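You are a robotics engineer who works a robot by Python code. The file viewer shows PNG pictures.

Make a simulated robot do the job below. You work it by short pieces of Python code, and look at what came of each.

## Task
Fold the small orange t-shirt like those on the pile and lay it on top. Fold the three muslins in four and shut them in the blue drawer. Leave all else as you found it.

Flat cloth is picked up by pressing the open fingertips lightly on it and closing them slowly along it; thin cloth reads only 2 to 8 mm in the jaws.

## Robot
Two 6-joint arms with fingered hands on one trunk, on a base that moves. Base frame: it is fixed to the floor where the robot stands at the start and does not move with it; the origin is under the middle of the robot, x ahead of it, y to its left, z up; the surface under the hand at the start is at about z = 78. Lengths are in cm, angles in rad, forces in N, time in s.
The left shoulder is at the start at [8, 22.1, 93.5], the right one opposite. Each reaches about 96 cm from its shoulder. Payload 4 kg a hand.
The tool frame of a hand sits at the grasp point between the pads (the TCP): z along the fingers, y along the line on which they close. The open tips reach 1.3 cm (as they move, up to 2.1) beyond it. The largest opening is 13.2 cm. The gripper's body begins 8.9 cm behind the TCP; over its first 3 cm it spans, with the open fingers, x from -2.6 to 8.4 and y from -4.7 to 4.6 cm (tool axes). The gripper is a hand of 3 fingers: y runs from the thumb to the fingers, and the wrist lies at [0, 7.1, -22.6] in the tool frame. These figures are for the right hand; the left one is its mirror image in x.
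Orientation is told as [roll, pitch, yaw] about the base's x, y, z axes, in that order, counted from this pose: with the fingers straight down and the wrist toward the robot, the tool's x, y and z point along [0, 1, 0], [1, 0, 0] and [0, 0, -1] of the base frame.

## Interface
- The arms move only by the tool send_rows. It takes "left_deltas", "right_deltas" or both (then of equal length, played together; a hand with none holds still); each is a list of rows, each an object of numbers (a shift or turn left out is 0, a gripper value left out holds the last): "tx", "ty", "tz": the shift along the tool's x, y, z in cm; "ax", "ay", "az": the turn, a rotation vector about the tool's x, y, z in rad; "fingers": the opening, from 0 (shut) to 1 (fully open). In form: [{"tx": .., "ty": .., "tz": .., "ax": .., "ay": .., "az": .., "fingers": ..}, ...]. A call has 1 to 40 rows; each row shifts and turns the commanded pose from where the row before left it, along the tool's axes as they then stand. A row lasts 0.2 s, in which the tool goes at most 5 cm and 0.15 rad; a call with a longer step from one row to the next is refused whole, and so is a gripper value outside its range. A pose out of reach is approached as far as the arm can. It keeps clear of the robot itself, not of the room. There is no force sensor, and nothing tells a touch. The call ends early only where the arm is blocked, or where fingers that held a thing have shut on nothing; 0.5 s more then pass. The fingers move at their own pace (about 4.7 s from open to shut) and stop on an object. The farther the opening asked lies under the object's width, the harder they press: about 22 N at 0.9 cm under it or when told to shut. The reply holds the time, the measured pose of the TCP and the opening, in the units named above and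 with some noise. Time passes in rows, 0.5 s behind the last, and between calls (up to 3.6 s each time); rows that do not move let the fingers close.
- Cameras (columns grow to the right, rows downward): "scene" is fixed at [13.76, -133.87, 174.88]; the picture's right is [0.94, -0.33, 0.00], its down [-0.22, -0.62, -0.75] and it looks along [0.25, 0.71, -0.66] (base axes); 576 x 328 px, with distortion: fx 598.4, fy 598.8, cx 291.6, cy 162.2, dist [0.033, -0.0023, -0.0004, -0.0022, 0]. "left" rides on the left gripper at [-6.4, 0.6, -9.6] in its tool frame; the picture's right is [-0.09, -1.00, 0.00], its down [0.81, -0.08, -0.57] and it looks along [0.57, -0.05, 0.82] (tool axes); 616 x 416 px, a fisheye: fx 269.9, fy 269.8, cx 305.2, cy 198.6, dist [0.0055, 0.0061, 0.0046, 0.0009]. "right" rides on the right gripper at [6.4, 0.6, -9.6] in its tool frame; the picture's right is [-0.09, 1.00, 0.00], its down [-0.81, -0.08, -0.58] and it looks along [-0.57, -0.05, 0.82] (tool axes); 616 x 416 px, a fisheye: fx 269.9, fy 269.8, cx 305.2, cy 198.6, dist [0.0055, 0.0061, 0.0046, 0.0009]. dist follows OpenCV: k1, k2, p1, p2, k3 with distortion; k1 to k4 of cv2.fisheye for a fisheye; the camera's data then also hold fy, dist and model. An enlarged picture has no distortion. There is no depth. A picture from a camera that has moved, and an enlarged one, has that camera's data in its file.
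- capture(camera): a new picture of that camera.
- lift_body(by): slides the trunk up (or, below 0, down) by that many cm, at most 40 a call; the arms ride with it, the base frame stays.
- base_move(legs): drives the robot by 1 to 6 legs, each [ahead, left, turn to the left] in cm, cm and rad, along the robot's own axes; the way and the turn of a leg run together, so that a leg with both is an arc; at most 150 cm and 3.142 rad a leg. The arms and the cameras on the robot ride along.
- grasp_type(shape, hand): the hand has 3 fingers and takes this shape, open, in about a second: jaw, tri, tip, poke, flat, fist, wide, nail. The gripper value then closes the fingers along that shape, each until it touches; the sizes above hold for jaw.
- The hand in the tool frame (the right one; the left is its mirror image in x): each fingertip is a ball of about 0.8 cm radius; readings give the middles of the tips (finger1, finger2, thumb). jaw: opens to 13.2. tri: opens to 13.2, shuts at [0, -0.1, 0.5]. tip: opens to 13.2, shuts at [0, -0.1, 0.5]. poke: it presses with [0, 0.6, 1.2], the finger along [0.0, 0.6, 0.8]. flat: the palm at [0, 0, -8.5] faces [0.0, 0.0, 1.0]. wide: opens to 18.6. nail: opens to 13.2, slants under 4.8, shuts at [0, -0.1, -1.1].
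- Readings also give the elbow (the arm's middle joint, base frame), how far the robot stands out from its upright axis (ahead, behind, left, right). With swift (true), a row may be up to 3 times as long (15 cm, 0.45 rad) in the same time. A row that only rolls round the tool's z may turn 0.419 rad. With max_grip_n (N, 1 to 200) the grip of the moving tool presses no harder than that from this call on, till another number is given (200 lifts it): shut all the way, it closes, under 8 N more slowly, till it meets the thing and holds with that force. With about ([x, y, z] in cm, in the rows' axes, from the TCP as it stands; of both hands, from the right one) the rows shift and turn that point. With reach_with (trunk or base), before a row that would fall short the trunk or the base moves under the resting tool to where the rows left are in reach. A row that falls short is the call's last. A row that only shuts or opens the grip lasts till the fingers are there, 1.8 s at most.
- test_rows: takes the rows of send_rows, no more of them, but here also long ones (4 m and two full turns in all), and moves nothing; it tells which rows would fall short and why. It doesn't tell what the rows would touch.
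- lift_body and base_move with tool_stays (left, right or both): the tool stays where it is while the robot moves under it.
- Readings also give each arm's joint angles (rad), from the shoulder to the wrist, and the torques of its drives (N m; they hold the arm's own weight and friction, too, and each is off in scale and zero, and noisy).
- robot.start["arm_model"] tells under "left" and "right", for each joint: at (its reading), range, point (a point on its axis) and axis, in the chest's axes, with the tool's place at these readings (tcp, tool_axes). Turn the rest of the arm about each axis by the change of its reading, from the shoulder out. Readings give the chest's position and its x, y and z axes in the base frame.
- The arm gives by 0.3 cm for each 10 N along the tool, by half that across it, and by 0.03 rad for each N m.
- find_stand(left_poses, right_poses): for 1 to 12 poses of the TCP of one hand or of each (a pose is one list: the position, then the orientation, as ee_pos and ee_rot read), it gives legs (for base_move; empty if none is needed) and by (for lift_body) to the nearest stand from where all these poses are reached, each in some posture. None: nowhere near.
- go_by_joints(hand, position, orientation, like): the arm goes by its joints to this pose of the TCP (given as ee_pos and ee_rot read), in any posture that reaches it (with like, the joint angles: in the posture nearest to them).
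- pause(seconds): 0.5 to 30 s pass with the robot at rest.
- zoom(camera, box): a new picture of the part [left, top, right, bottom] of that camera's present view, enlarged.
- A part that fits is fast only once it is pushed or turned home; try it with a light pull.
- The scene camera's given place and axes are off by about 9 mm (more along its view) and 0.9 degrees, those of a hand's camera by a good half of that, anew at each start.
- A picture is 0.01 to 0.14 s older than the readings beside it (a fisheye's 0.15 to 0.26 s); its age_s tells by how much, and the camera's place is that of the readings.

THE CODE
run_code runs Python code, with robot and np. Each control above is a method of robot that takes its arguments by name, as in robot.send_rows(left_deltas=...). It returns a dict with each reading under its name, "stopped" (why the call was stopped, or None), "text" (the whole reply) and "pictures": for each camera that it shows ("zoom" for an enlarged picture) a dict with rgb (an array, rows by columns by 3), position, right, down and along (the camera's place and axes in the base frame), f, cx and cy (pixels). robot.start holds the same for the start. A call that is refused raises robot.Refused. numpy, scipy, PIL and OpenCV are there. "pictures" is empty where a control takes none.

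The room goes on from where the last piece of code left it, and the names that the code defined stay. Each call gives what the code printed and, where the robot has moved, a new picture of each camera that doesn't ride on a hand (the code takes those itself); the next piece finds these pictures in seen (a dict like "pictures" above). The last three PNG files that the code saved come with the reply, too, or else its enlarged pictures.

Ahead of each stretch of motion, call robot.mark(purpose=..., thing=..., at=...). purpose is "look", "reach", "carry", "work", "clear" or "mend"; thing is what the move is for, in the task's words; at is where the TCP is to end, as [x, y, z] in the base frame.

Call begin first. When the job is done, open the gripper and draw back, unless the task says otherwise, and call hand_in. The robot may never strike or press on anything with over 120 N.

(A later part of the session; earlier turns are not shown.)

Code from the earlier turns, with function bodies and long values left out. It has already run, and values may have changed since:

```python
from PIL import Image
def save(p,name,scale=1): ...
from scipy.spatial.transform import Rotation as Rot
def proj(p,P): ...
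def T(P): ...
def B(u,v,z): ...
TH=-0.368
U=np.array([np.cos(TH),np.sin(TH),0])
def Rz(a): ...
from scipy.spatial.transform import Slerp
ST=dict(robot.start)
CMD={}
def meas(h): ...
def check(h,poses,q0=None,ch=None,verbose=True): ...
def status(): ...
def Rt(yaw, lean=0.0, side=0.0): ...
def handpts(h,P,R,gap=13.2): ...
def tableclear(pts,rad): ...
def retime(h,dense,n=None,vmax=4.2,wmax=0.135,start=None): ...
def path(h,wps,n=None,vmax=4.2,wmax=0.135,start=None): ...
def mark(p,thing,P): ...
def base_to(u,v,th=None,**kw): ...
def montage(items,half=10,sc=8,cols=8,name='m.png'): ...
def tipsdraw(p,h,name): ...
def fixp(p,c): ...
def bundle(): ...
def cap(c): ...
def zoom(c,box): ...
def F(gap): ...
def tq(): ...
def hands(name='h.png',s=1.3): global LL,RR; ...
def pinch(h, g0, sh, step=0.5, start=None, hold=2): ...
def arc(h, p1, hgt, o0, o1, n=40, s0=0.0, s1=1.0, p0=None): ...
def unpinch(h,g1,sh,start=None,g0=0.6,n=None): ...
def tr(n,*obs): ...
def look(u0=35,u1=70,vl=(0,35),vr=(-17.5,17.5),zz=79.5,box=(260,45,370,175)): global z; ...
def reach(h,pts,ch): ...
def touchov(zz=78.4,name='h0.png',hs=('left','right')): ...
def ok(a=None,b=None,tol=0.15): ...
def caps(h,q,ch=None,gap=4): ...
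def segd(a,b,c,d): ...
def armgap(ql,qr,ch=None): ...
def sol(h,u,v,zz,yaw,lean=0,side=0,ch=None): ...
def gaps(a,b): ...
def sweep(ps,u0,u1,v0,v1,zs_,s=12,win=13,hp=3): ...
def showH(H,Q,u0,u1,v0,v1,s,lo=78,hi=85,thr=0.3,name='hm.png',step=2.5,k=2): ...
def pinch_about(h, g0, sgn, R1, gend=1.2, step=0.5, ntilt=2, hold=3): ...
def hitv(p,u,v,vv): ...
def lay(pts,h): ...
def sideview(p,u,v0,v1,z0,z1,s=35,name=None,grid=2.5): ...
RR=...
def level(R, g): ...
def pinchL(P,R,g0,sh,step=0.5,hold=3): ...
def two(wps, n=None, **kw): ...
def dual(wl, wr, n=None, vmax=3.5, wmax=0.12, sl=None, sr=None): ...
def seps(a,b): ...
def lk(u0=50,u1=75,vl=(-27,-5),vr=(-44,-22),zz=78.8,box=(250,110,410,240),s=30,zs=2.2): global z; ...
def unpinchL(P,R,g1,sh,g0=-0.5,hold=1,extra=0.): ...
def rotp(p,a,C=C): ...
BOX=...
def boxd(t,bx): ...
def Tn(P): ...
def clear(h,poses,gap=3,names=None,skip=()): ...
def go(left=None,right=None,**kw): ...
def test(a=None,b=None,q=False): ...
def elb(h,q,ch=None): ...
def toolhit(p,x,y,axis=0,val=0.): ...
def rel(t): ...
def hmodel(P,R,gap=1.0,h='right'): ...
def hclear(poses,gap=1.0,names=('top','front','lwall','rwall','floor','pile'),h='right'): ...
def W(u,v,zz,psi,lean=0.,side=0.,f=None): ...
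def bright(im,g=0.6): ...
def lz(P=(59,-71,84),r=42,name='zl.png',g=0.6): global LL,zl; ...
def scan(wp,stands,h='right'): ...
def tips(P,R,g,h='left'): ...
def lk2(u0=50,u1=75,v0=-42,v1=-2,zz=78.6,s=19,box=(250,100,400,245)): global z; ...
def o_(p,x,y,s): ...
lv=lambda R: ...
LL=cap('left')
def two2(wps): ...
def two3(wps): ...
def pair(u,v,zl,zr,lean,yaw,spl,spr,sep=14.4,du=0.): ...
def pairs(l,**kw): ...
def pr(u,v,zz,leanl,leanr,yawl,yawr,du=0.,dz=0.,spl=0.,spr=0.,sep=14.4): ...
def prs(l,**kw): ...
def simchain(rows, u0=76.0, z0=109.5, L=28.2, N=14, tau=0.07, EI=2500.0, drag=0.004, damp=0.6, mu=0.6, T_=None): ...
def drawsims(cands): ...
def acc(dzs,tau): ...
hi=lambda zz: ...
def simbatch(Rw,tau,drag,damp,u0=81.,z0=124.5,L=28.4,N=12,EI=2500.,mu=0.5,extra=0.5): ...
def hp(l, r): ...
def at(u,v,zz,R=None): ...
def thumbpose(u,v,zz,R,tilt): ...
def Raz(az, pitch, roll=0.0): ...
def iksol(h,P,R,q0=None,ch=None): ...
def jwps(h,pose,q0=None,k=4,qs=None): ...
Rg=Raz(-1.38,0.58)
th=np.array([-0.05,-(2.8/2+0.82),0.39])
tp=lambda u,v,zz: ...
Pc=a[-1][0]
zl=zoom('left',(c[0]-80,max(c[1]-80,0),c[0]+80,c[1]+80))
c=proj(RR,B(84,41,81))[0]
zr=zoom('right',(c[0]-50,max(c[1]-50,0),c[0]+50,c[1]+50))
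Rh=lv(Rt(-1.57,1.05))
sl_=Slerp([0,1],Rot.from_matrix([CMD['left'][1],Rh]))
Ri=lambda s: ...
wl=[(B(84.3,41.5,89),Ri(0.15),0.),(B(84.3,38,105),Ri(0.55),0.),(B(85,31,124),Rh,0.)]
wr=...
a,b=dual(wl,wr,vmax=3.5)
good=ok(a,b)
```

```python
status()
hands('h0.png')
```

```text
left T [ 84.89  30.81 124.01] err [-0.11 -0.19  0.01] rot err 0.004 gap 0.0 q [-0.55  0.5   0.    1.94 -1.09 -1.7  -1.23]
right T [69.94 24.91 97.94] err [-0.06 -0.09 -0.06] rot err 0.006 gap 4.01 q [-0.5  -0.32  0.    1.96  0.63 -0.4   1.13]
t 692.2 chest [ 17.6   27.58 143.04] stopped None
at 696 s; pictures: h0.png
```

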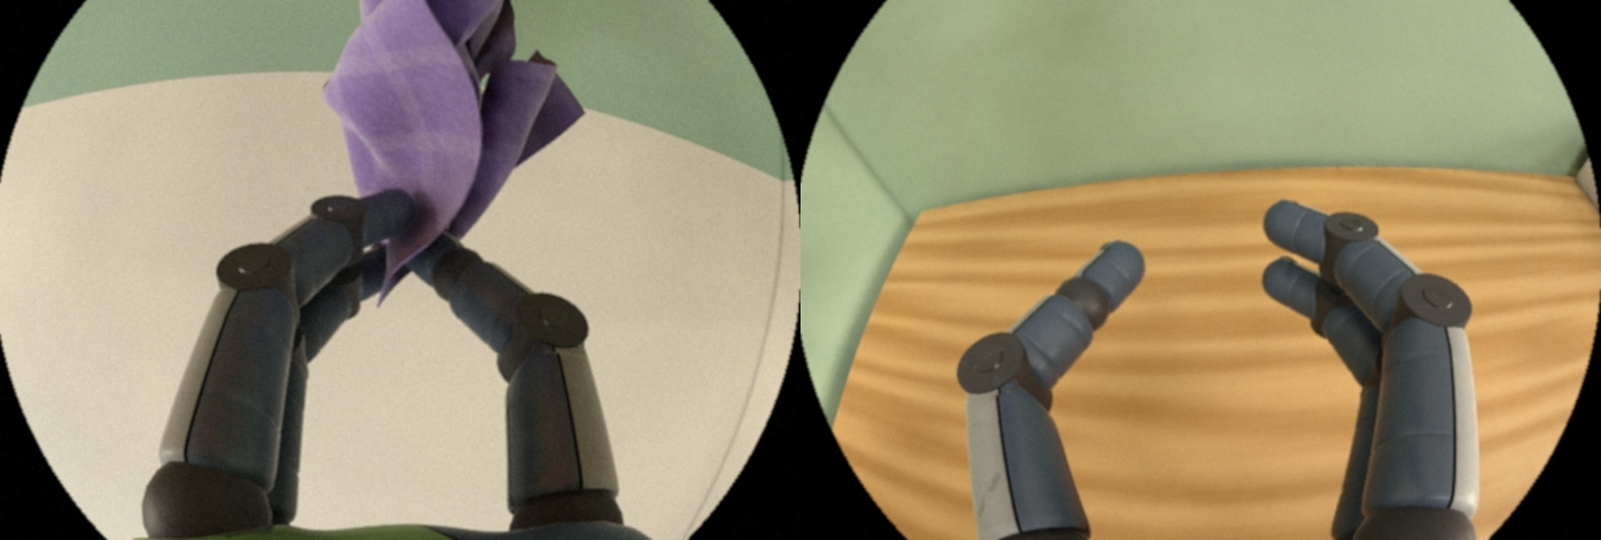

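```python
print(LL['position'],T(LL['position']),LL['right'],LL['down'],LL['along'])
S=cap('scene'); save(S,'s.png',2)
z1=zoom('left',[200,0,500,260]); save(z1,'z1.png')
```

```text
[ 79.664   2.322 123.131] [ 73.49  30.83 123.13] [ 0.36   0.929 -0.085] [-0.053  0.111  0.992] [ 0.932 -0.352  0.09 ]
at 700 s; pictures: s.png, z1.png
```

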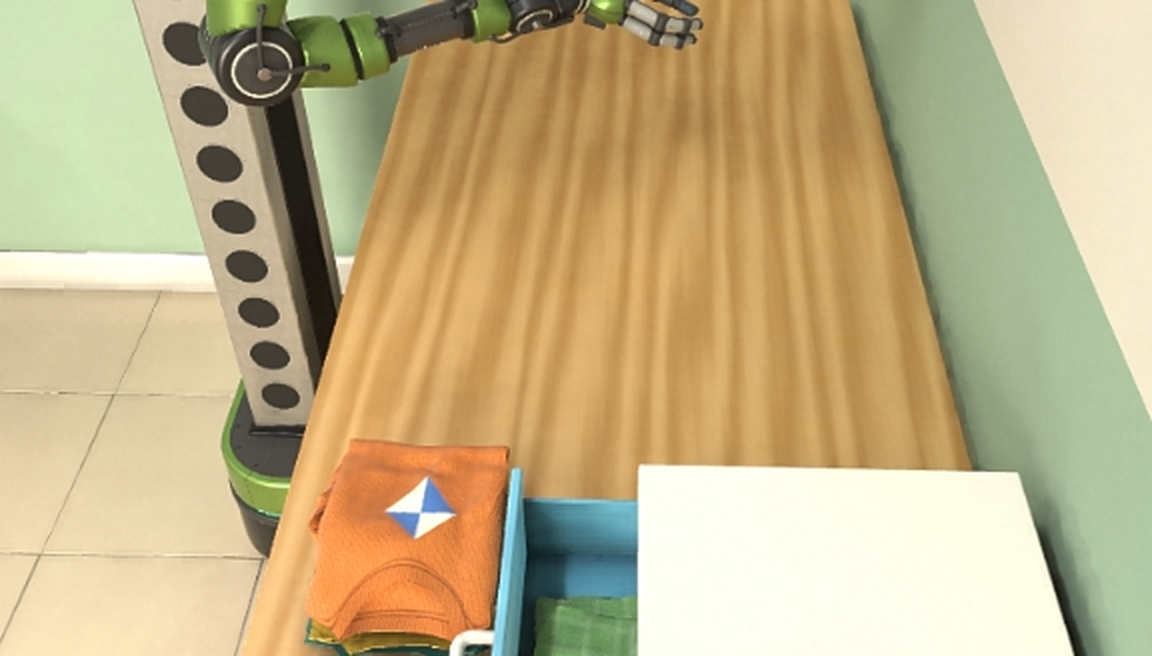

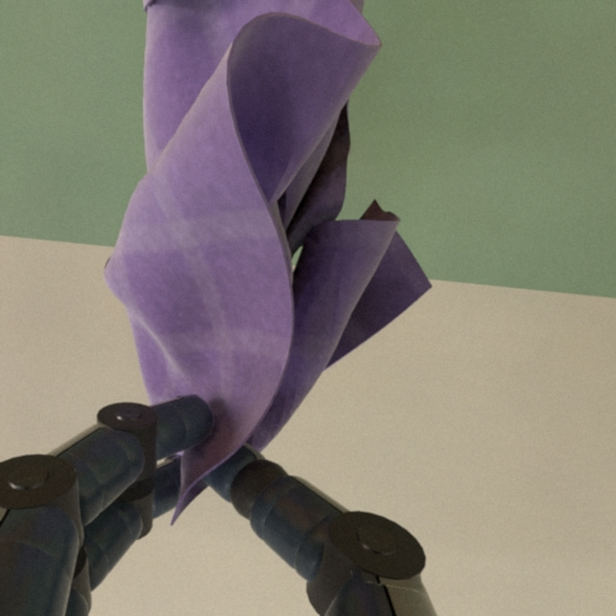

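```python
print({k:ST[k] for k in ST if 'elbow' in k or 'stands' in k or 'robot' in k})
mark('carry','purple muslin',B(82,-9.4,124))
base_to(14.7,-12.7)
status()
S=cap('scene'); save(S,'s.png',2)
print(proj(S,CMD['left'][0]), proj(S,B(82,-9.4,100)))
hands('h0.png')
```

```text
{'left_elbow': [54.4, 20.1, 112.0], 'right_elbow': [17.4, -4.9, 106.3], 'robot x, y, heading': [26.14, 19.38, -0.374], 'stands out': [70.0, 29.0, 32.0, 33.0]}
base [ 14.72 -12.48   0.  ] hd 0.001 None
left T [ 82.2   -8.99 123.89] err [0. 0. 0.] rot err 0.000 gap 0.0 q [-0.55  0.5   0.    1.94 -1.08 -1.7  -1.23]
right T [ 67.27 -15.05  97.86] err [0. 0. 0.] rot err 0.000 gap 4.01 q [-0.5  -0.32  0.    1.96  0.63 -0.39  1.13]
t 702.9 chest [ 14.88 -13.01 143.04] stopped None
[[419.173 -26.27 ]] [[404.44   77.352]]
at 703 s; pictures: scene, s.png, h0.png
```

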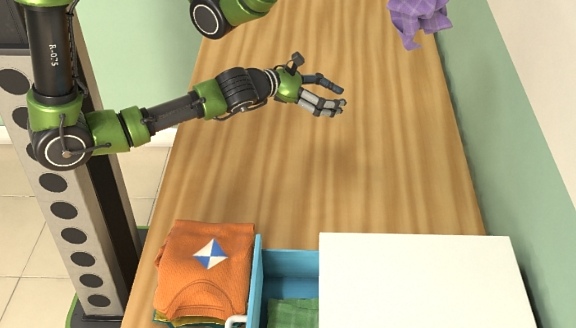

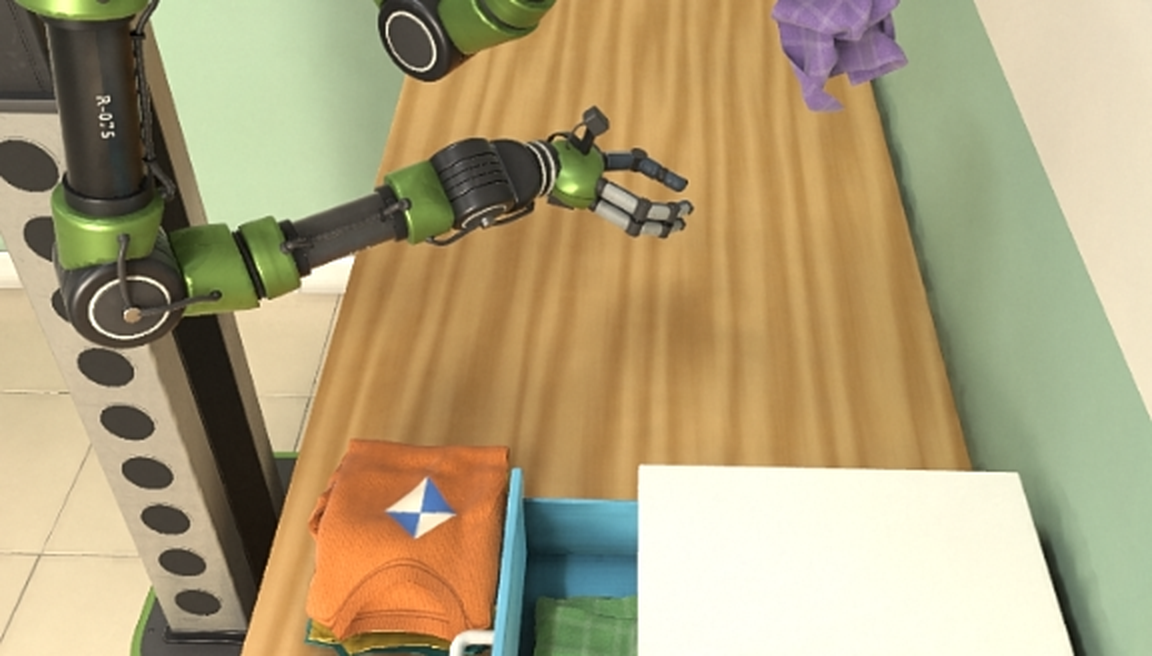

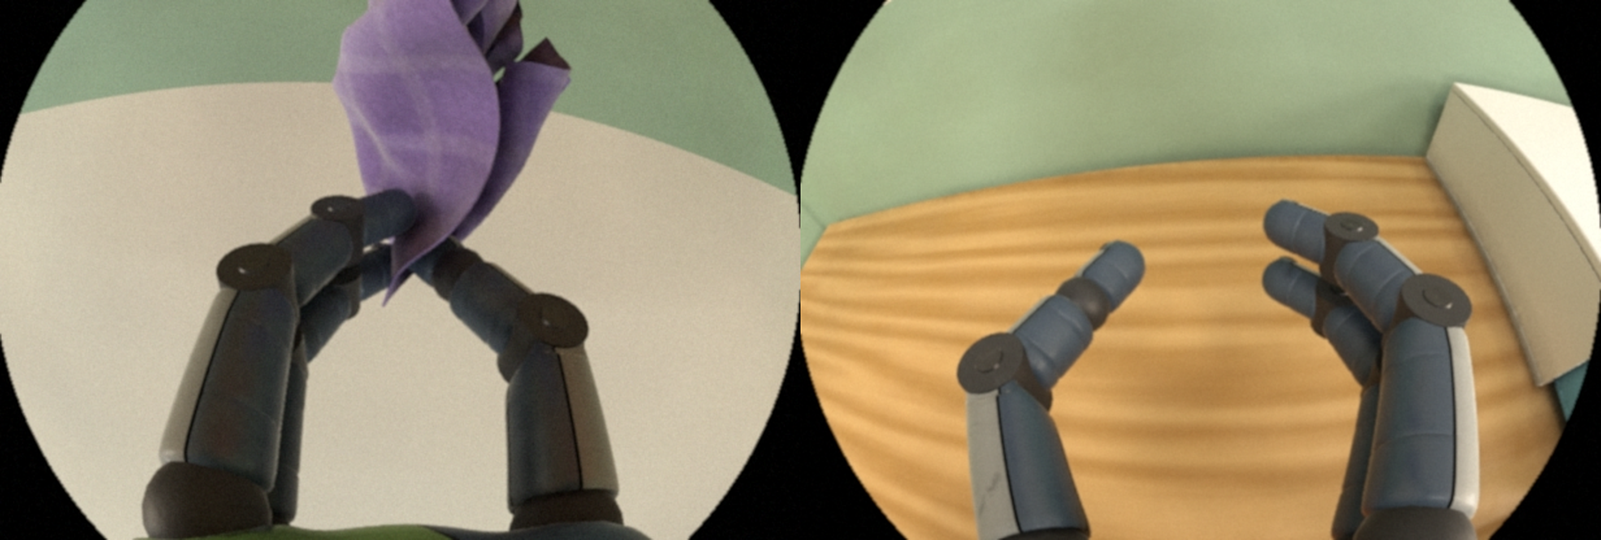

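```python
z0=zoom('scene',[370,0,470,70]); save(z0,'z0.png',1.8)
z1=zoom('left',[220,0,480,250]); save(bright(z1['rgb'],0.7),'z1.png',1.6)
print(z0['rgb'].shape)
```

```text
(326, 576, 3)
at 707 s; pictures: z0.png, z1.png
```

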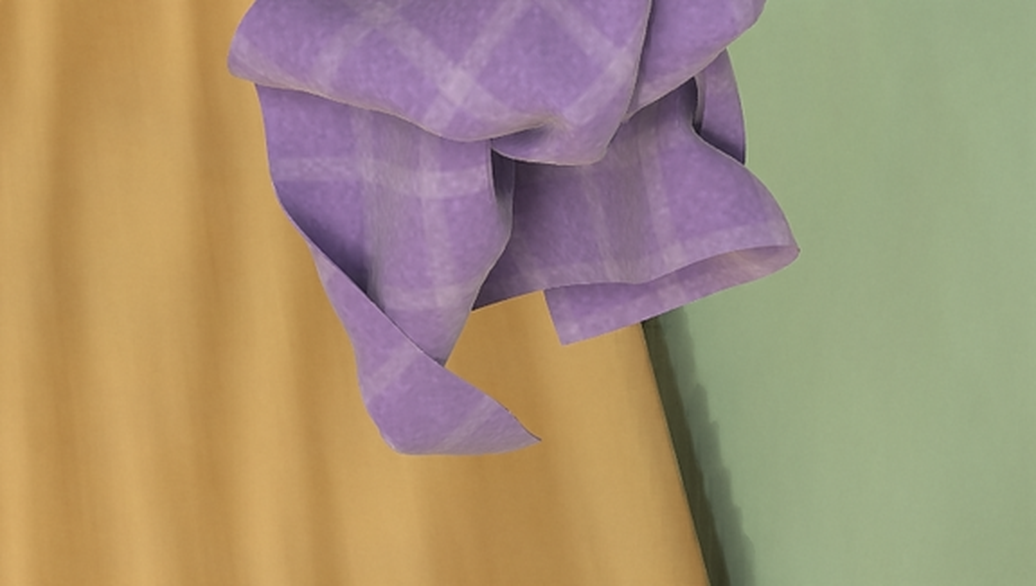

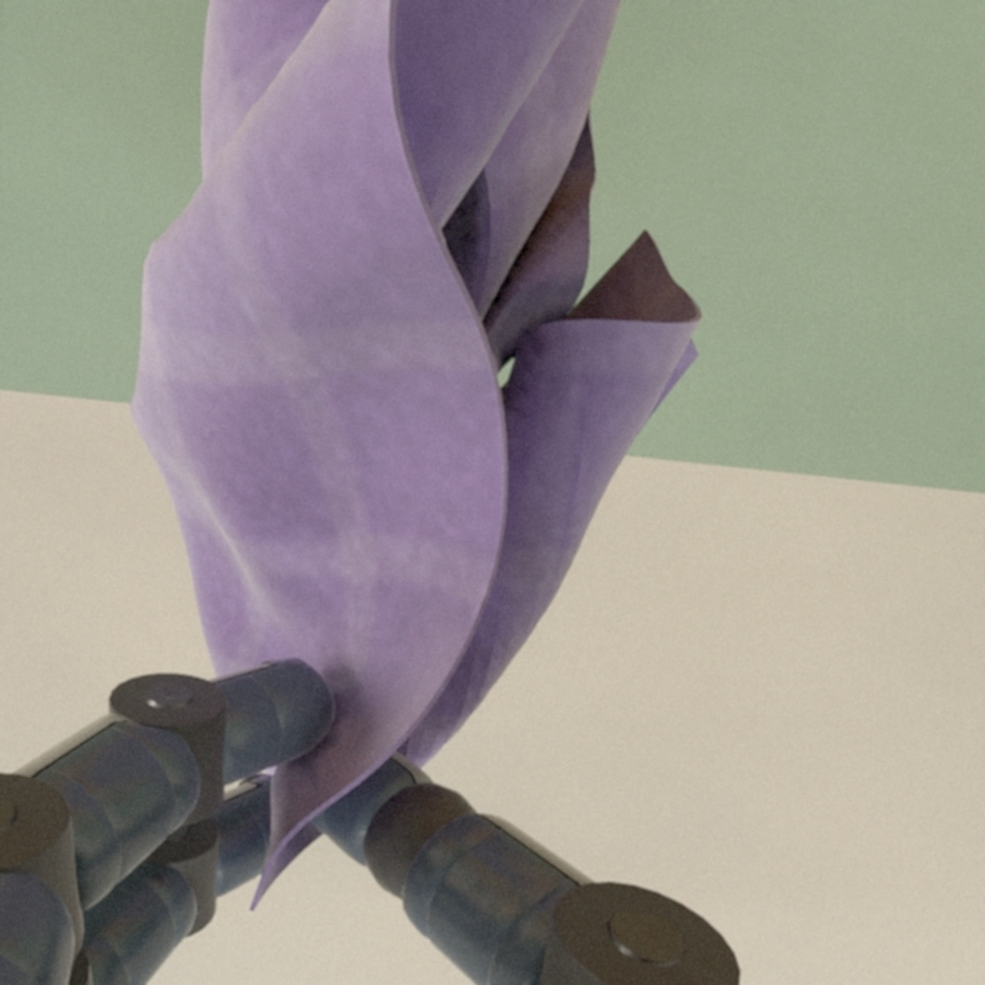

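```python
for n,(x,y) in dict(A=(540,440),A2=(400,452),A3=(320,260),B=(562,343),foldL=(230,70),foldR=(600,160)).items():
    print(n,[np.round(hitv(z0,(x+.5)/1.8-.5,(y+.5)/1.8-.5,vv),1) for vv in (-14,-9,-4)])
print([j['range'] for j in robot.start['arm_model']['right']['joints']] if 'joints' in robot.start['arm_model']['right'] else robot.start['arm_model']['right'])
```

```text
A [array([ 84.2, -14. , 109.2]), array([ 85.2,  -9. , 106.2]), array([ 86.3,  -4. , 103. ])]
A2 [array([ 80.8, -14. , 108.9]), array([ 81.7,  -9. , 105.8]), array([ 82.6,  -4. , 102.6])]
A3 [array([ 78.3, -14. , 114.2]), array([ 79.1,  -9. , 111.3]), array([ 79.8,  -4. , 108.5])]
B [array([ 84.3, -14. , 112. ]), array([ 85.4,  -9. , 109. ]), array([ 86.5,  -4. , 106. ])]
foldL [array([ 75.7, -14. , 119.2]), array([ 76.4,  -9. , 116.5]), array([ 77. ,  -4. , 113.9])]
foldR [array([ 84.6, -14. , 116.9]), array([ 85.6,  -9. , 114.1]), array([ 86.7,  -4. , 111.4])]
{'at': [0.5044, 1.38823, 0.0, 2.22931, 0.34959, 2.00573, -0.24539], 'range': [[-1.8675, 1.8675], [-1.15192, 2.16421], [0.0, 0.0], [0.03491, 2.56563], [-2.86234, 2.86234], [-2.00713, 2.00713], [-3.00197, 3.00197]], 'point': [[7.67, -22.01, 10.41], [7.7, -22.02, 0.05], [17.4, -27.37, -1.95], [40.6, -40.18, -2.9], [39.12, -39.38, 8.56], [29.73, -34.21, 29.2], [25.24, -34.21, 23.83]], 'axis': [[0.0032, -0.0007, -1.0], [-0.4833, -0.8754, -0.0009], [0.0, 0.0, 0.0], [-0.4833, -0.8754, -0.0009], [-0.404, 0.2221, 0.8874], [-0.1881, -0.9695, 0.157], [-0.6416, 0.0002, -0.767]], 'slides': [False, False, False, False, False, False, False], 'tcp': [22.69, -34.23, 6.62], 'tool_axes': [[0.0018, 1.0, -0.0012], [1.0, -0.0018, 0.0015], [0.0015, -0.0012, -1.0]]}
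at 707 s; pictures: none, as the robot has not moved
```

```python
Rl=CMD['left'][1]
for az,pit,roll in [(0.5,0.05,-1.57),(0.7,0.1,-1.57),(0.7,0.1,-1.0),(0.9,0.1,-1.0),(0.9,0.1,0)]:
    a,b=dual([(B(82,-9,116),Rl,0.)],[(B(73.5,-18,97.5),Raz(az,pit,roll),F(4))])
    print(az,pit,roll,len(a),ok(a,b),gaps(a,b))
```

```text
left maxerr 0.02 margins [1.32 1.52 0.64 1.78 0.32 1.79] dq 0.03 elbow zmin 109.5 qend [-0.55  0.37  0.    1.86 -1.07 -1.6  -1.05]
right maxerr 0.02 margins [1.41 0.84 0.62 1.3  0.81 2.03] dq 0.36 elbow zmin 105.3 qend [ 0.   -0.08  0.    1.57  1.56 -1.2  -0.04]
0.5 0.05 -1.57 7 True (10.7, 1, 2)
left maxerr 0.01 margins [1.32 1.52 0.64 1.78 0.32 1.79] dq 0.03 elbow zmin 109.5 qend [-0.55  0.37  0.    1.86 -1.07 -1.6  -1.05]
right maxerr 0.02 margins [1.4  0.84 0.61 1.37 0.53 2.  ] dq 0.29 elbow zmin 105.3 qend [ 0.08  0.02  0.    1.49  1.5  -1.47  0.01]
0.7 0.1 -1.57 9 True (10.5, 1, 2)
left maxerr 0.01 margins [1.32 1.52 0.64 1.78 0.32 1.78] dq 0.02 elbow zmin 109.5 qend [-0.55  0.37  0.    1.86 -1.07 -1.6  -1.05]
right maxerr 0.02 margins [1.39 0.84 0.61 1.69 0.58 1.98] dq 0.25 elbow zmin 105.3 qend [ 0.05 -0.01  0.    1.63  1.12 -1.43 -0.27]
0.7 0.1 -1.0 11 True (10.4, 1, 2)
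left maxerr 0.01 margins [1.32 1.52 0.64 1.78 0.32 1.78] dq 0.02 elbow zmin 109.5 qend [-0.55  0.37  0.    1.86 -1.07 -1.6  -1.05]
right maxerr 0.02 margins [1.4  0.84 0.61 1.63 0.36 1.99] dq 0.27 elbow zmin 105.3 qend [ 0.1   0.1   0.    1.5   1.13 -1.65 -0.39]
0.9 0.1 -1.0 12 True (10.4, 1, 2)
left maxerr 0.00 margins [1.32 1.52 0.64 1.78 0.32 1.78] dq 0.01 elbow zmin 109.5 qend [-0.55  0.37  0.    1.86 -1.07 -1.6  -1.05]
right maxerr 0.00 margins [1.38 0.84 0.61 1.91 0.76 1.94] dq 0.20 elbow zmin 105.3 qend [ 0.   -0.02  0.    1.74  0.61 -1.25 -0.96]
0.9 0.1 0 19 True (10.2, 1, 2)
at 707 s; pictures: none, as the robot has not moved
```

```python
a,b=dual([(B(82,-9,116),Rl,0.)],[(B(73.5,-17.5,97.5),Raz(0.6,0.1,-1.2),F(4))])
assert ok(a,b) and test(a,b)
mark('reach','purple muslin',b[-1][0]); go(a,b); status()
hands('h0.png')
z0=zoom('scene',[365,0,475,100]); save(z0,'z0.png',2.2)
c=proj(RR,B(82,-9,103))[0]; print(c)
```

```text
left maxerr 0.01 margins [1.32 1.52 0.64 1.78 0.32 1.79] dq 0.03 elbow zmin 109.5 qend [-0.55  0.37  0.    1.86 -1.07 -1.6  -1.05]
right maxerr 0.02 margins [1.4  0.84 0.61 1.62 0.69 1.99] dq 0.27 elbow zmin 105.3 qend [ 0.02 -0.05  0.    1.64  1.24 -1.32 -0.12]
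left T [ 82.    -8.82 115.96] err [ 0.    0.18 -0.04] rot err 0.002 gap 0.0 q [-0.56  0.37  0.    1.87 -1.07 -1.6  -1.05]
right T [ 73.42 -17.28  97.48] err [-0.08  0.22 -0.02] rot err 0.003 gap 4.01 q [ 0.02 -0.05  0.    1.65  1.24 -1.32 -0.12]
t 713.1 chest [ 14.93 -12.54 143.04] stopped None
[306.578  30.099]
at 714 s; pictures: scene, h0.png, z0.png
```

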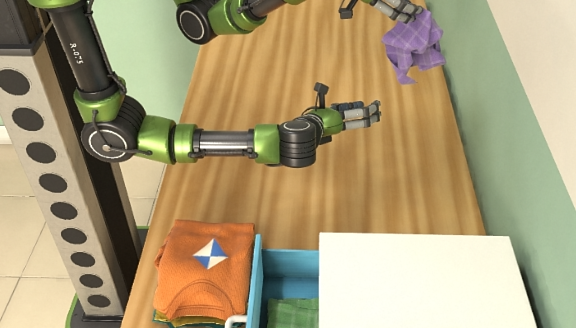

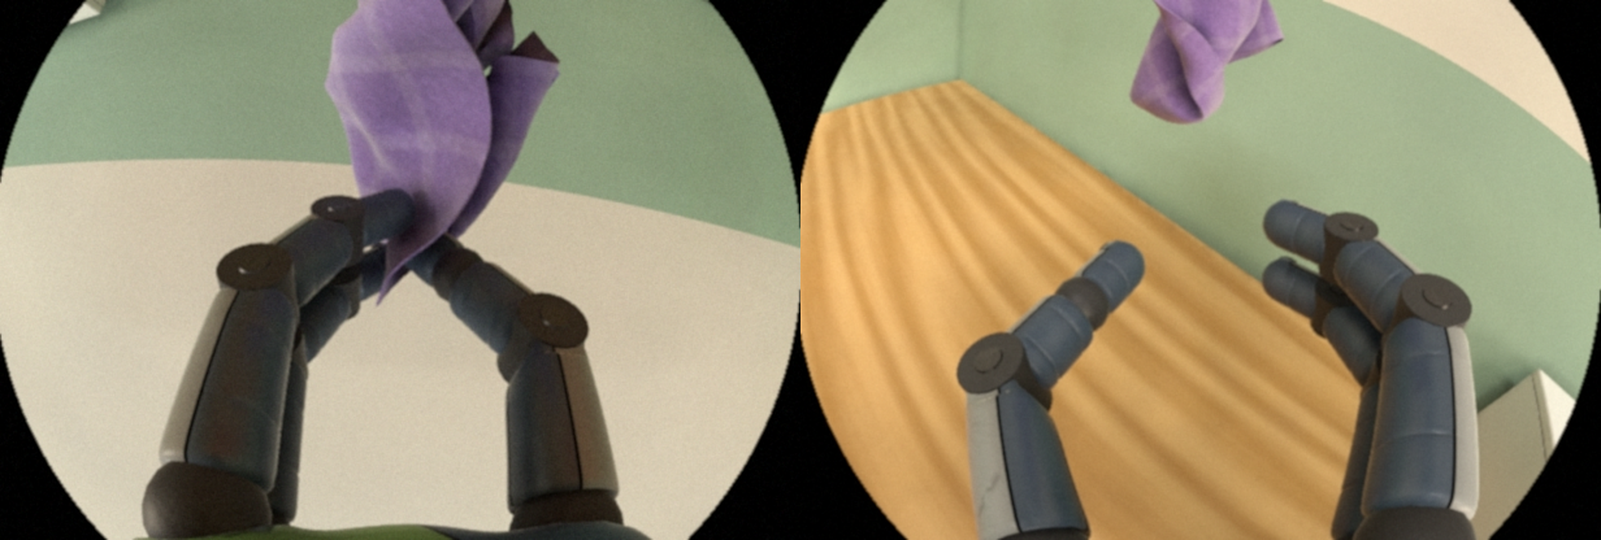

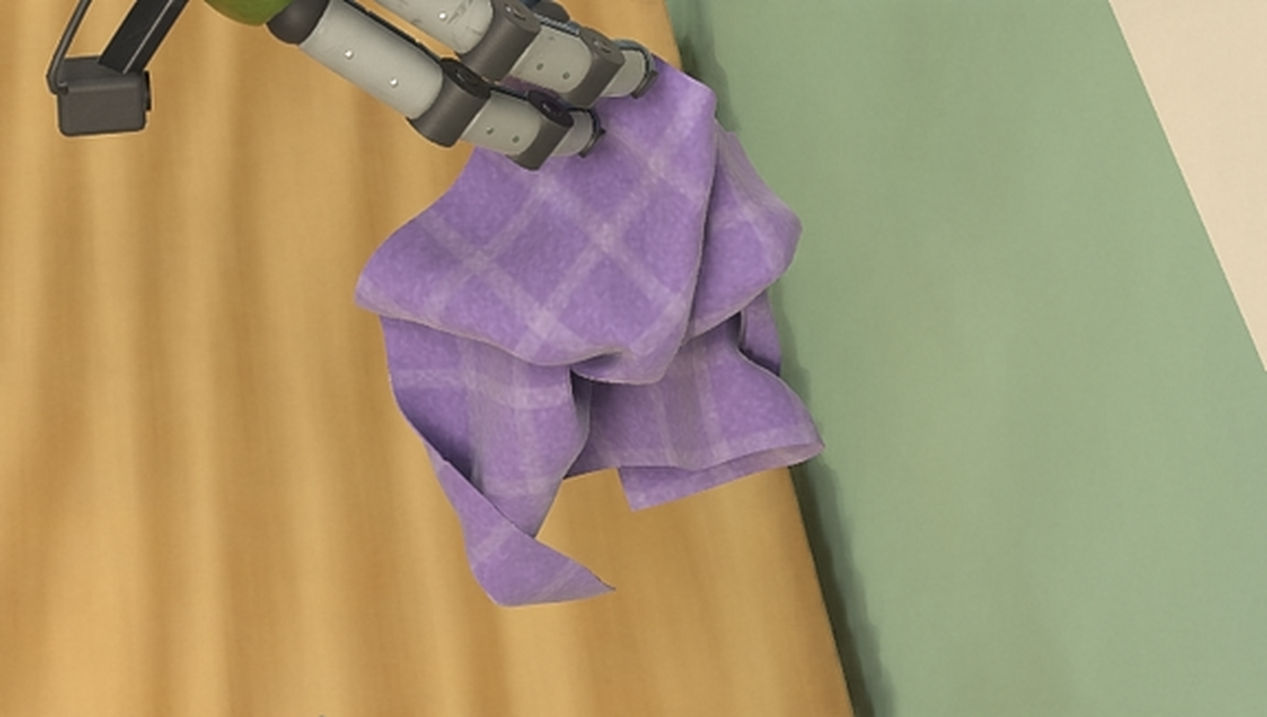

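```python
zr=zoom('right',[240,0,380,110]); save(bright(zr['rgb'],0.75),'zr.png',1.6)
```

```text
at 717 s; pictures: zr.png
```

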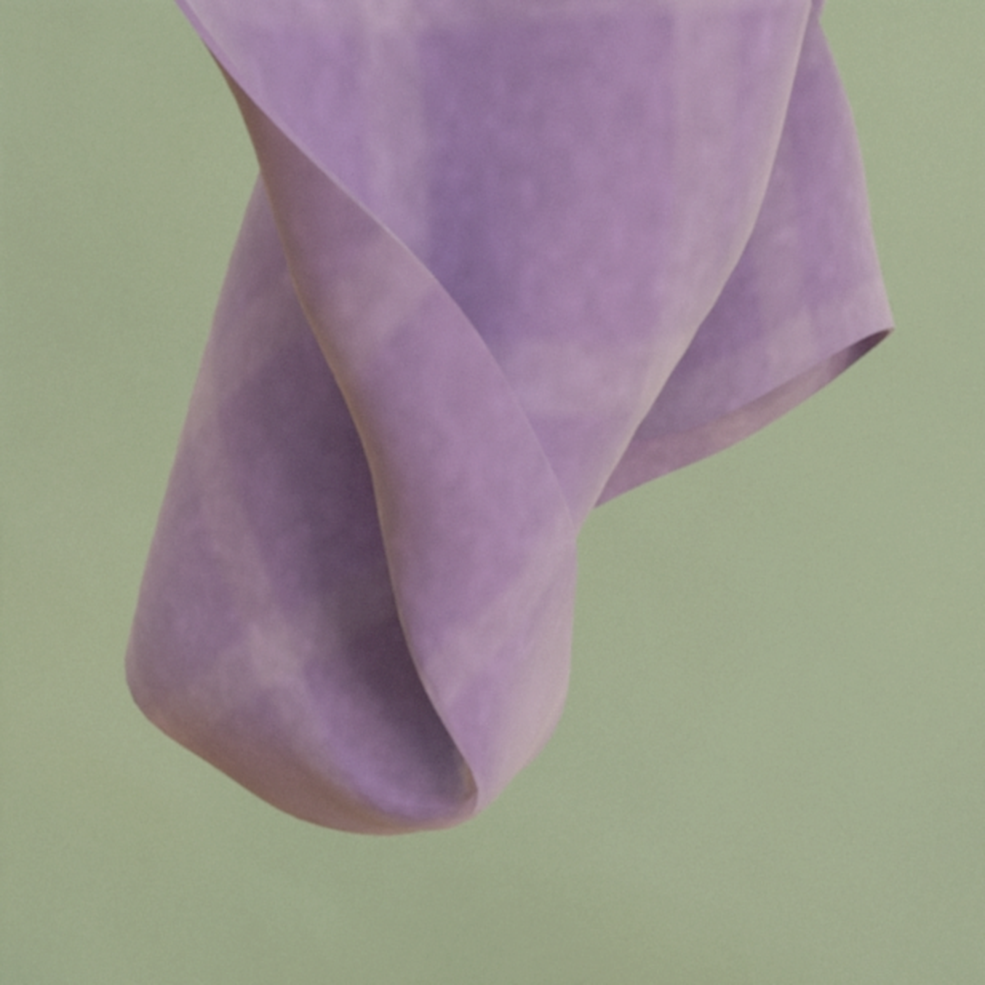

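```python
from PIL import ImageDraw
im=Image.fromarray(bright(zr['rgb'],0.75)).resize((985,985)); d=ImageDraw.Draw(im)
pts=dict(tip=(613,589),low=(500,604),cross=(535,537),e2=(445,465),e3=(400,405),B=(633,511),Bf=(824,447))
for n,(x,y) in pts.items():
    vs=np.arange(-16,6,1.)
    P=[B(*hitv(z0,(x+.5)/2.2-.5,(y+.5)/2.2-.5,vv)) for vv in vs]
    q=proj(zr,P)*1.6
    d.line([tuple(k) for k in q],fill='red' if n=='tip' else 'yellow')
    for vv,k in zip(vs,q):
        if vv%2==0: d.ellipse([k[0]-2,k[1]-2,k[0]+2,k[1]+2],fill='blue'); d.text(tuple(k+3),f'{n}{vv:.0f}',fill='black')
im.save('e.png')
print(T(RR['position']))
```

```text
[ 65.25 -20.38 104.88]
at 717 s; pictures: e.png
```

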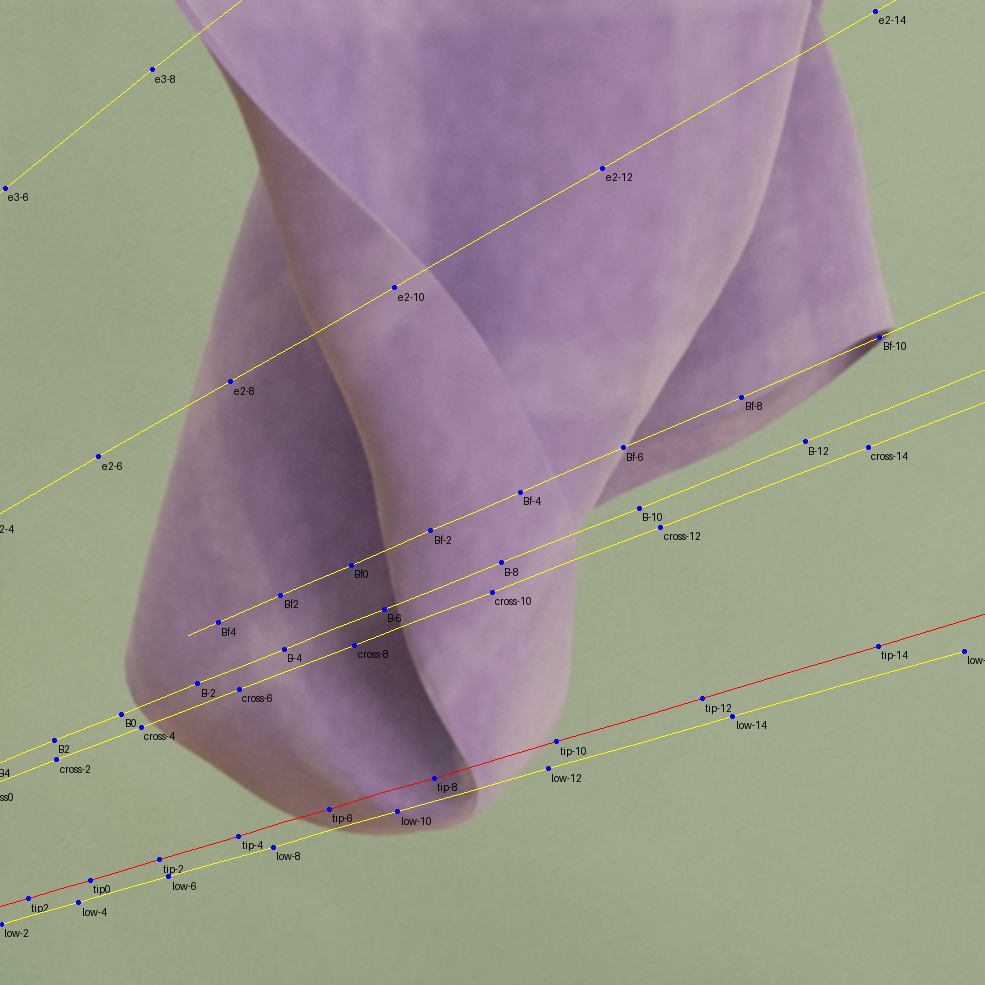

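```python
print(BOX.keys() if isinstance(BOX,dict) else BOX)
for u,v,zz,al,ar in [(76,-9,117,-1.45,1.45),(72,-7,117,-1.45,1.45),(76,-9,117,-1.65,1.25),(80,-9,117,-1.65,1.25),(76,-12,117,-1.8,1.1)]:
    Rn=Rz(al)@Rl
    Pr=B(u,v,zz-15.5)-Rz(ar)@U*13
    a,b=dual([(B(u,v,zz),Rn,0.)],[(Pr,Raz(ar,0.05,-1.57),F(3.5))])
    print(u,v,al,ar,len(a),ok(a,b),gaps(a,b),clear('right',b),[round(elb(h,check(h,x,verbose=False)[0][-1]),1) for h,x in (('left',a),('right',b))])
```

```text
dict_keys(['pile', 'case', 'front', 'table', 'lwall', 'rwall', 'top', 'floor'])
left maxerr 0.01 margins [1.32 1.36 0.44 1.81 0.42 0.54] dq 0.16 elbow zmin 107.1 qend [ 0.01  0.35  0.    1.92  0.69 -1.31 -2.47]
right maxerr 9.32 margins [1.66 1.11 0.66 1.49 0.   2.66] dq 0.12 elbow zmin 105.4 qend [ 0.2   0.63  0.    0.7   1.28 -2.01 -0.34]
NOT OK [np.float64(0.013560944071973531), np.float64(9.3232103927763)] [(np.float64(0.47), np.float64(0.112)), (np.float64(0.46), np.float64(0.069))]
76 -9 -1.45 1.45 15 False (13.2, 4, 4) {'pile': (11.1, 0, 2), 'case': (4.3, 14, 2), 'front': (11.2, 1, 2), 'table': (16.5, 0, 3), 'lwall': (10.1, 5, 2), 'rwall': (40.8, 12, 2), 'top': (4.3, 14, 2), 'floor': (15.8, 14, 2)} [30.7, 40.0]
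left maxerr 0.01 margins [1.32 1.31 0.37 1.81 0.42 0.54] dq 0.17 elbow zmin 106.6 qend [ 0.06  0.26  0.    2.06  0.73 -1.36 -2.46]
right maxerr 9.62 margins [1.68 1.11 0.93 1.45 0.   2.83] dq 0.09 elbow zmin 105.4 qend [ 0.18  0.44  0.    1.    1.4  -2.01 -0.18]
NOT OK [np.float64(0.012794062549493643), np.float64(9.624674155650611)] [(np.float64(0.79), np.float64(0.112)), (np.float64(0.43), np.float64(0.069))]
72 -7 -1.45 1.45 15 False (13.2, 4, 4) {'pile': (11.1, 0, 2), 'case': (4.7, 14, 2), 'front': (11.1, 1, 2), 'table': (16.5, 0, 3), 'lwall': (10.1, 6, 2), 'rwall': (41.4, 14, 2), 'top': (4.7, 14, 2), 'floor': (16.1, 14, 2)} [28.2, 34.5]
left maxerr 0.01 margins [1.32 1.36 0.45 1.81 0.42 0.37] dq 0.17 elbow zmin 107.2 qend [ 0.03  0.44  0.    1.78  0.87 -1.39 -2.63]
right maxerr 4.67 margins [1.65 1.11 0.93 1.39 0.   2.88] dq 0.07 elbow zmin 105.4 qend [ 0.22  0.34  0.    1.15  1.47 -2.01 -0.08]
NOT OK [np.float64(0.013670632198864446), np.float64(4.670160645681957)] [(np.float64(0.43), np.float64(0.118)), (np.float64(0.41), np.float64(0.052))]
76 -9 -1.65 1.25 16 False (13.2, 4, 4) {'pile': (11.1, 0, 2), 'case': (4.3, 15, 2), 'front': (10.8, 10, 1), 'table': (16.5, 0, 3), 'lwall': (9.4, 9, 2), 'rwall': (39.8, 15, 2), 'top': (4.3, 15, 2), 'floor': (15.7, 15, 2)} [33.6, 31.5]
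left maxerr 0.02 margins [1.32 1.4  0.51 1.81 0.43 0.32] dq 0.17 elbow zmin 107.6 qend [ 0.03  0.53  0.    1.62  0.88 -1.35 -2.68]
right maxerr 3.86 margins [1.67 1.11 0.91 1.43 0.   2.83] dq 0.07 elbow zmin 105.4 qend [ 0.2   0.48  0.    0.94  1.43 -2.01 -0.17]
NOT OK [np.float64(0.015397250161640452), np.float64(3.857048843252974)] [(np.float64(0.16), np.float64(0.118)), (np.float64(0.43), np.float64(0.052))]
80 -9 -1.65 1.25 16 False (13.2, 4, 4) {'pile': (11.1, 0, 2), 'case': (4.3, 15, 2), 'front': (11.2, 1, 2), 'table': (16.5, 0, 3), 'lwall': (10.0, 7, 2), 'rwall': (40.7, 15, 2), 'top': (4.3, 15, 2), 'floor': (15.7, 15, 2)} [36.3, 35.7]
left maxerr 0.01 margins [1.32 1.38 0.47 1.81 0.42 0.28] dq 0.16 elbow zmin 107.4 qend [-0.02  0.51  0.    1.66  0.94 -1.42 -2.72]
right maxerr 2.09 margins [1.59 1.11 0.93 1.35 0.   2.88] dq 0.05 elbow zmin 105.4 qend [ 0.28  0.2   0.    1.35  1.52 -2.01 -0.01]
NOT OK [np.float64(0.011494616204271415), np.float64(2.0919146344357094)] [(np.float64(0.42), np.float64(0.113)), (np.float64(0.5), np.float64(0.037))]
76 -12 -1.8 1.1 18 False (13.2, 4, 4) {'pile': (11.0, 0, 2), 'case': (4.0, 17, 2), 'front': (9.2, 17, 1), 'table': (16.5, 0, 3), 'lwall': (7.7, 16, 2), 'rwall': (37.5, 17, 2), 'top': (3.9, 17, 2), 'floor': (15.5, 17, 2)} [35.3, 26.9]
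at 717 s; pictures: none, as the robot has not moved
```

```python
zr2=zoom('right',[200,0,420,100]); save(bright(zr2['rgb'],0.75),'zr.png',1.6)
zl2=zoom('left',[210,0,470,120]); save(bright(zl2['rgb'],0.7),'zl.png',1.6)
zl3=zoom('left',[270,140,380,250]); save(bright(zl3['rgb'],0.55),'zl3.png',1.4)
```

```text
at 722 s; pictures: zr.png, zl.png, zl3.png
```

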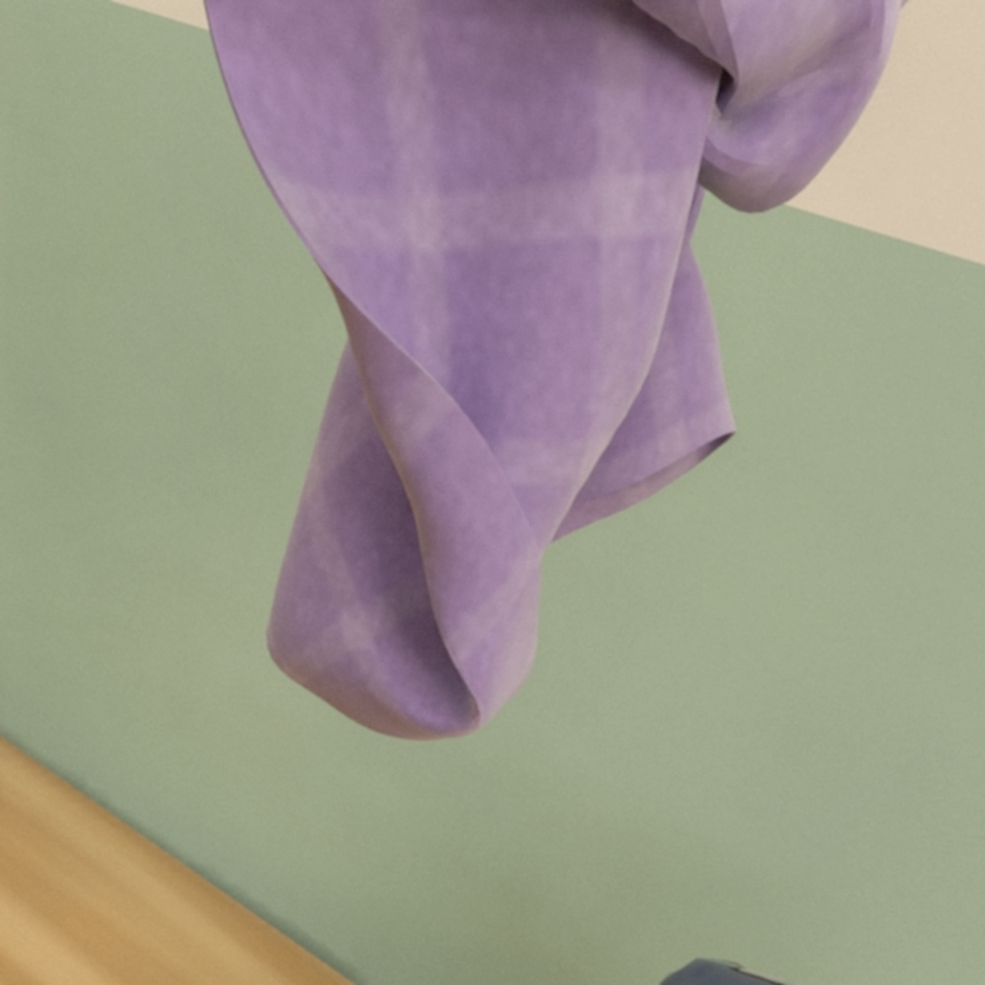

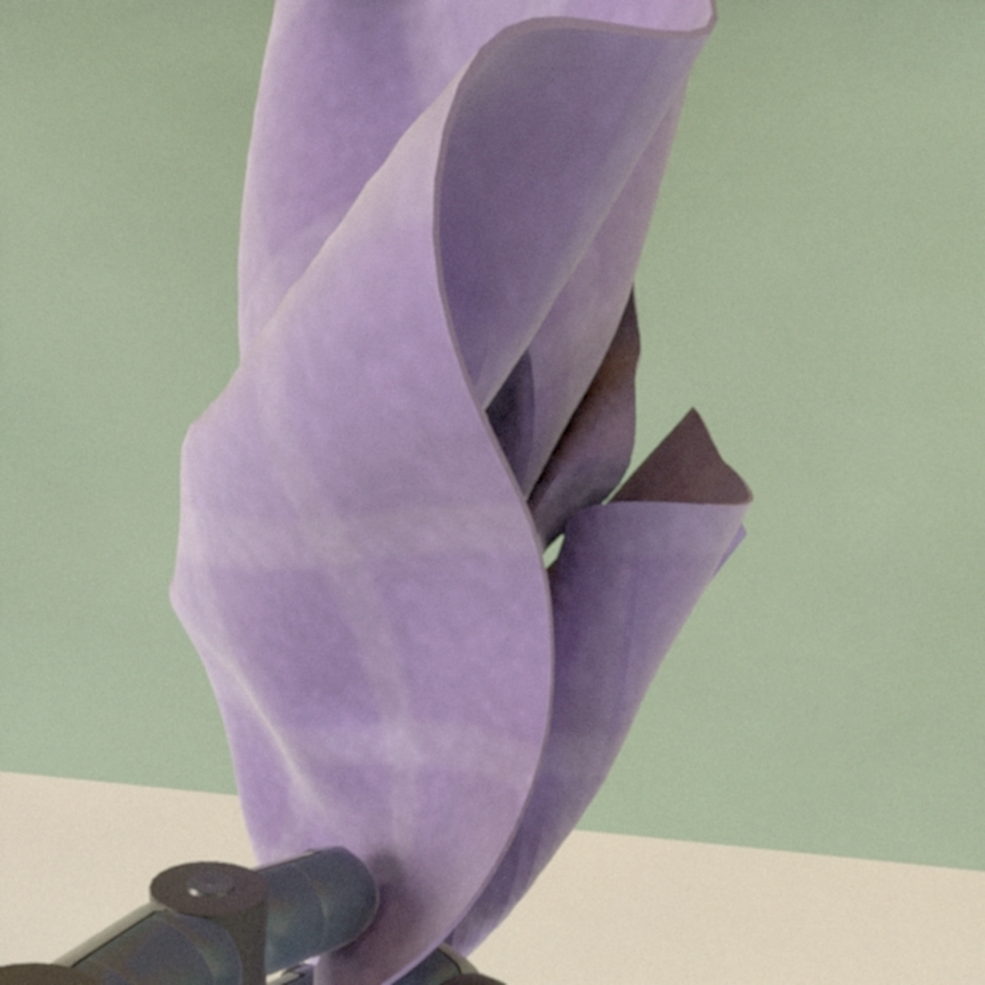

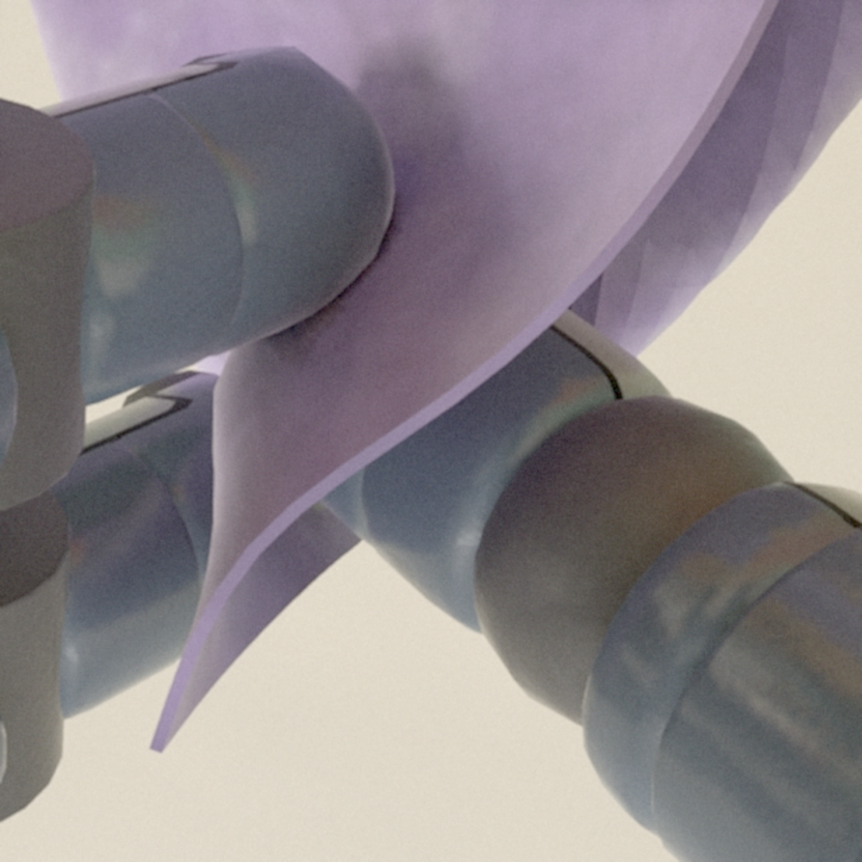

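```python
def curve3(pa,A,sa,pb,Bc,sb,vs=np.arange(-18,4,0.05)):
    Bc=np.array(Bc,float); t=np.linspace(0,len(Bc)-1,400); C=np.stack([np.interp(t,np.arange(len(Bc)),Bc[:,i]) for i in (0,1)],1)
    out=[]
    for x,y in A:
        P=np.array([B(*hitv(pa,(x+.5)/sa-.5,(y+.5)/sa-.5,vv)) for vv in vs]); q=(proj(pb,P)+.5)*sb-.5
        D=np.linalg.norm(q[:,None]-C[None],axis=2); i,j=np.unravel_index(D.argmin(),D.shape)
        out.append(T(P[i])); print((x,y),T(P[i]),C[j].round(),round(D.min(),1))
    return np.array(out)
E=curve3(z0,[(382,325),(385,350),(388,375),(400,405),(420,435),(445,465),(480,497),(520,528)],2.2,zr2,[(205,0),(215,60),(245,140),(290,220),(330,280),(420,365),(490,445),(540,545)],1.6)
Fd=curve3(z0,[(572,390),(576,420),(572,455),(555,495)],2.2,zr2,[(720,75),(700,180),(680,280),(645,385),(590,470),(545,545)],1.6)
tr('x1',o_(z0,470,385,2.2),o_(zr2,425,225,1.6)); tr('x2',o_(z0,545,395,2.2),o_(zr2,625,205,1.6))
```

```text
(382, 325) [ 77.29  -6.9  106.63] [207.  13.] 0.9
(385, 350) [ 77.41  -7.25 105.97] [230.  99.] 0.8
(388, 375) [ 77.5   -7.85 105.46] [261. 168.] 1.5
(400, 405) [ 77.85  -8.55 104.84] [311. 252.] 0.6
(420, 435) [ 78.43  -9.4  104.33] [379. 326.] 1.5
(445, 465) [ 79.14 -10.3  103.85] [448. 397.] 0.8
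(480, 497) [ 80.2  -10.95 103.14] [505. 475.] 1.6
(520, 528) [ 81.48 -11.2  102.2 ] [540. 545.] 4.6
(572, 390) [ 82.42 -11.45 107.21] [701. 174.] 1.3
(576, 420) [ 82.64 -11.55 106.24] [683. 267.] 0.9
(572, 455) [ 82.66 -11.55 105.03] [652. 365.] 0.6
(555, 495) [ 82.4  -11.15 103.35] [587. 475.] 0.7
x1 [ 79.89  -8.69 105.6 ] [0.04 0.04]
x2 [ 81.77 -10.76 106.6 ] [0. 0.]
at 722 s; pictures: none, as the robot has not moved
```

```python
def nrm(x): x=np.array(x,float); return x/np.linalg.norm(x)
def Bd(d): return Rz(TH)@np.array(d,float)
e=nrm(E[3]-E[0]); p=np.array([79.89,-8.69,105.6])-E[2]; p=nrm(p-e*(p@e)); n=np.cross(e,p); print(e,p,n)
Rg0=np.stack([Bd(-e),Bd(n),Bd(p)],1); print(np.linalg.det(Rg0))
G0=B(*((E[1]+E[2])/2+1.9*p)); Pl0=meas('left')[0]
for rot in (0,0.3,0.5,0.7):
    Q=Rz(rot); Pl=CMD['left'][0]; G=Pl+Q@(G0-Pl); Rg=Q@Rg0
    a,b=dual([(Pl,Q@Rl,0.)],[(G-Rg[:,2]*4.5,Rg,F(3.2))])
    b2=path('right',[(G,Rg,F(3.2))],start=b[-1][:2],vmax=2)
    print(rot,len(a),ok(a,b),gaps(a+[a[-1]]*len(b2),b+b2),T(G))
```

```text
[ 0.224 -0.661 -0.717] [ 0.928 -0.08   0.364] [-0.297 -0.747  0.595]
1.0
left maxerr 0.00 margins [1.31 1.52 0.71 1.79 0.4  1.96] dq 0.00 elbow zmin 109.5 qend [-0.56  0.37  0.    1.86 -1.07 -1.6  -1.05]
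right maxerr 0.02 margins [1.19 1.01 0.82 1.6  0.72 0.92] dq 0.95 elbow zmin 105.4 qend [-0.68 -0.    0.    1.55 -1.26 -0.26  2.09]
0 10 True (4.6, 4, 5) [ 79.22  -7.7  106.41]
left maxerr 0.01 margins [1.25 1.53 0.72 1.6  0.16 1.96] dq 0.04 elbow zmin 109.6 qend [-0.62  0.5   0.    1.65 -1.26 -1.85 -0.86]
right maxerr 0.01 margins [1.42 1.03 0.86 1.57 0.72 2.5 ] dq 0.18 elbow zmin 105.4 qend [-0.45 -0.09  0.    1.63  1.29 -0.3  -0.5 ]
0.3 8 True (4.6, 4, 5) [ 78.96  -8.58 106.41]
left maxerr 0.02 margins [1.23 1.53 0.73 1.54 0.   1.97] dq 0.08 elbow zmin 109.7 qend [-0.64  0.59  0.    1.48 -1.33 -2.01 -0.73]
right maxerr 0.02 margins [1.59 1.06 0.89 1.43 0.72 2.33] dq 0.13 elbow zmin 105.4 qend [-0.28 -0.07  0.    1.62  1.43 -0.66 -0.67]
0.5 7 True (4.6, 4, 5) [ 78.94  -9.19 106.41]
left maxerr 4.91 margins [1.22 1.46 0.73 1.52 0.   1.98] dq 0.11 elbow zmin 109.7 qend [-0.65  0.71  0.    1.28 -1.35 -2.01 -0.58]
right maxerr 0.01 margins [1.74 1.1  0.93 1.4  0.7  2.27] dq 0.11 elbow zmin 105.4 qend [-0.13 -0.    0.    1.54  1.47 -1.01 -0.73]
NOT OK [np.float64(4.913230409673776), np.float64(0.008290967833915345)] [(np.float64(0.0), np.float64(0.117)), (np.float64(1.54), np.float64(0.095))]
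0.7 8 False (4.4, 4, 5) [ 79.04  -9.8  106.41]
at 722 s; pictures: none, as the robot has not moved
```

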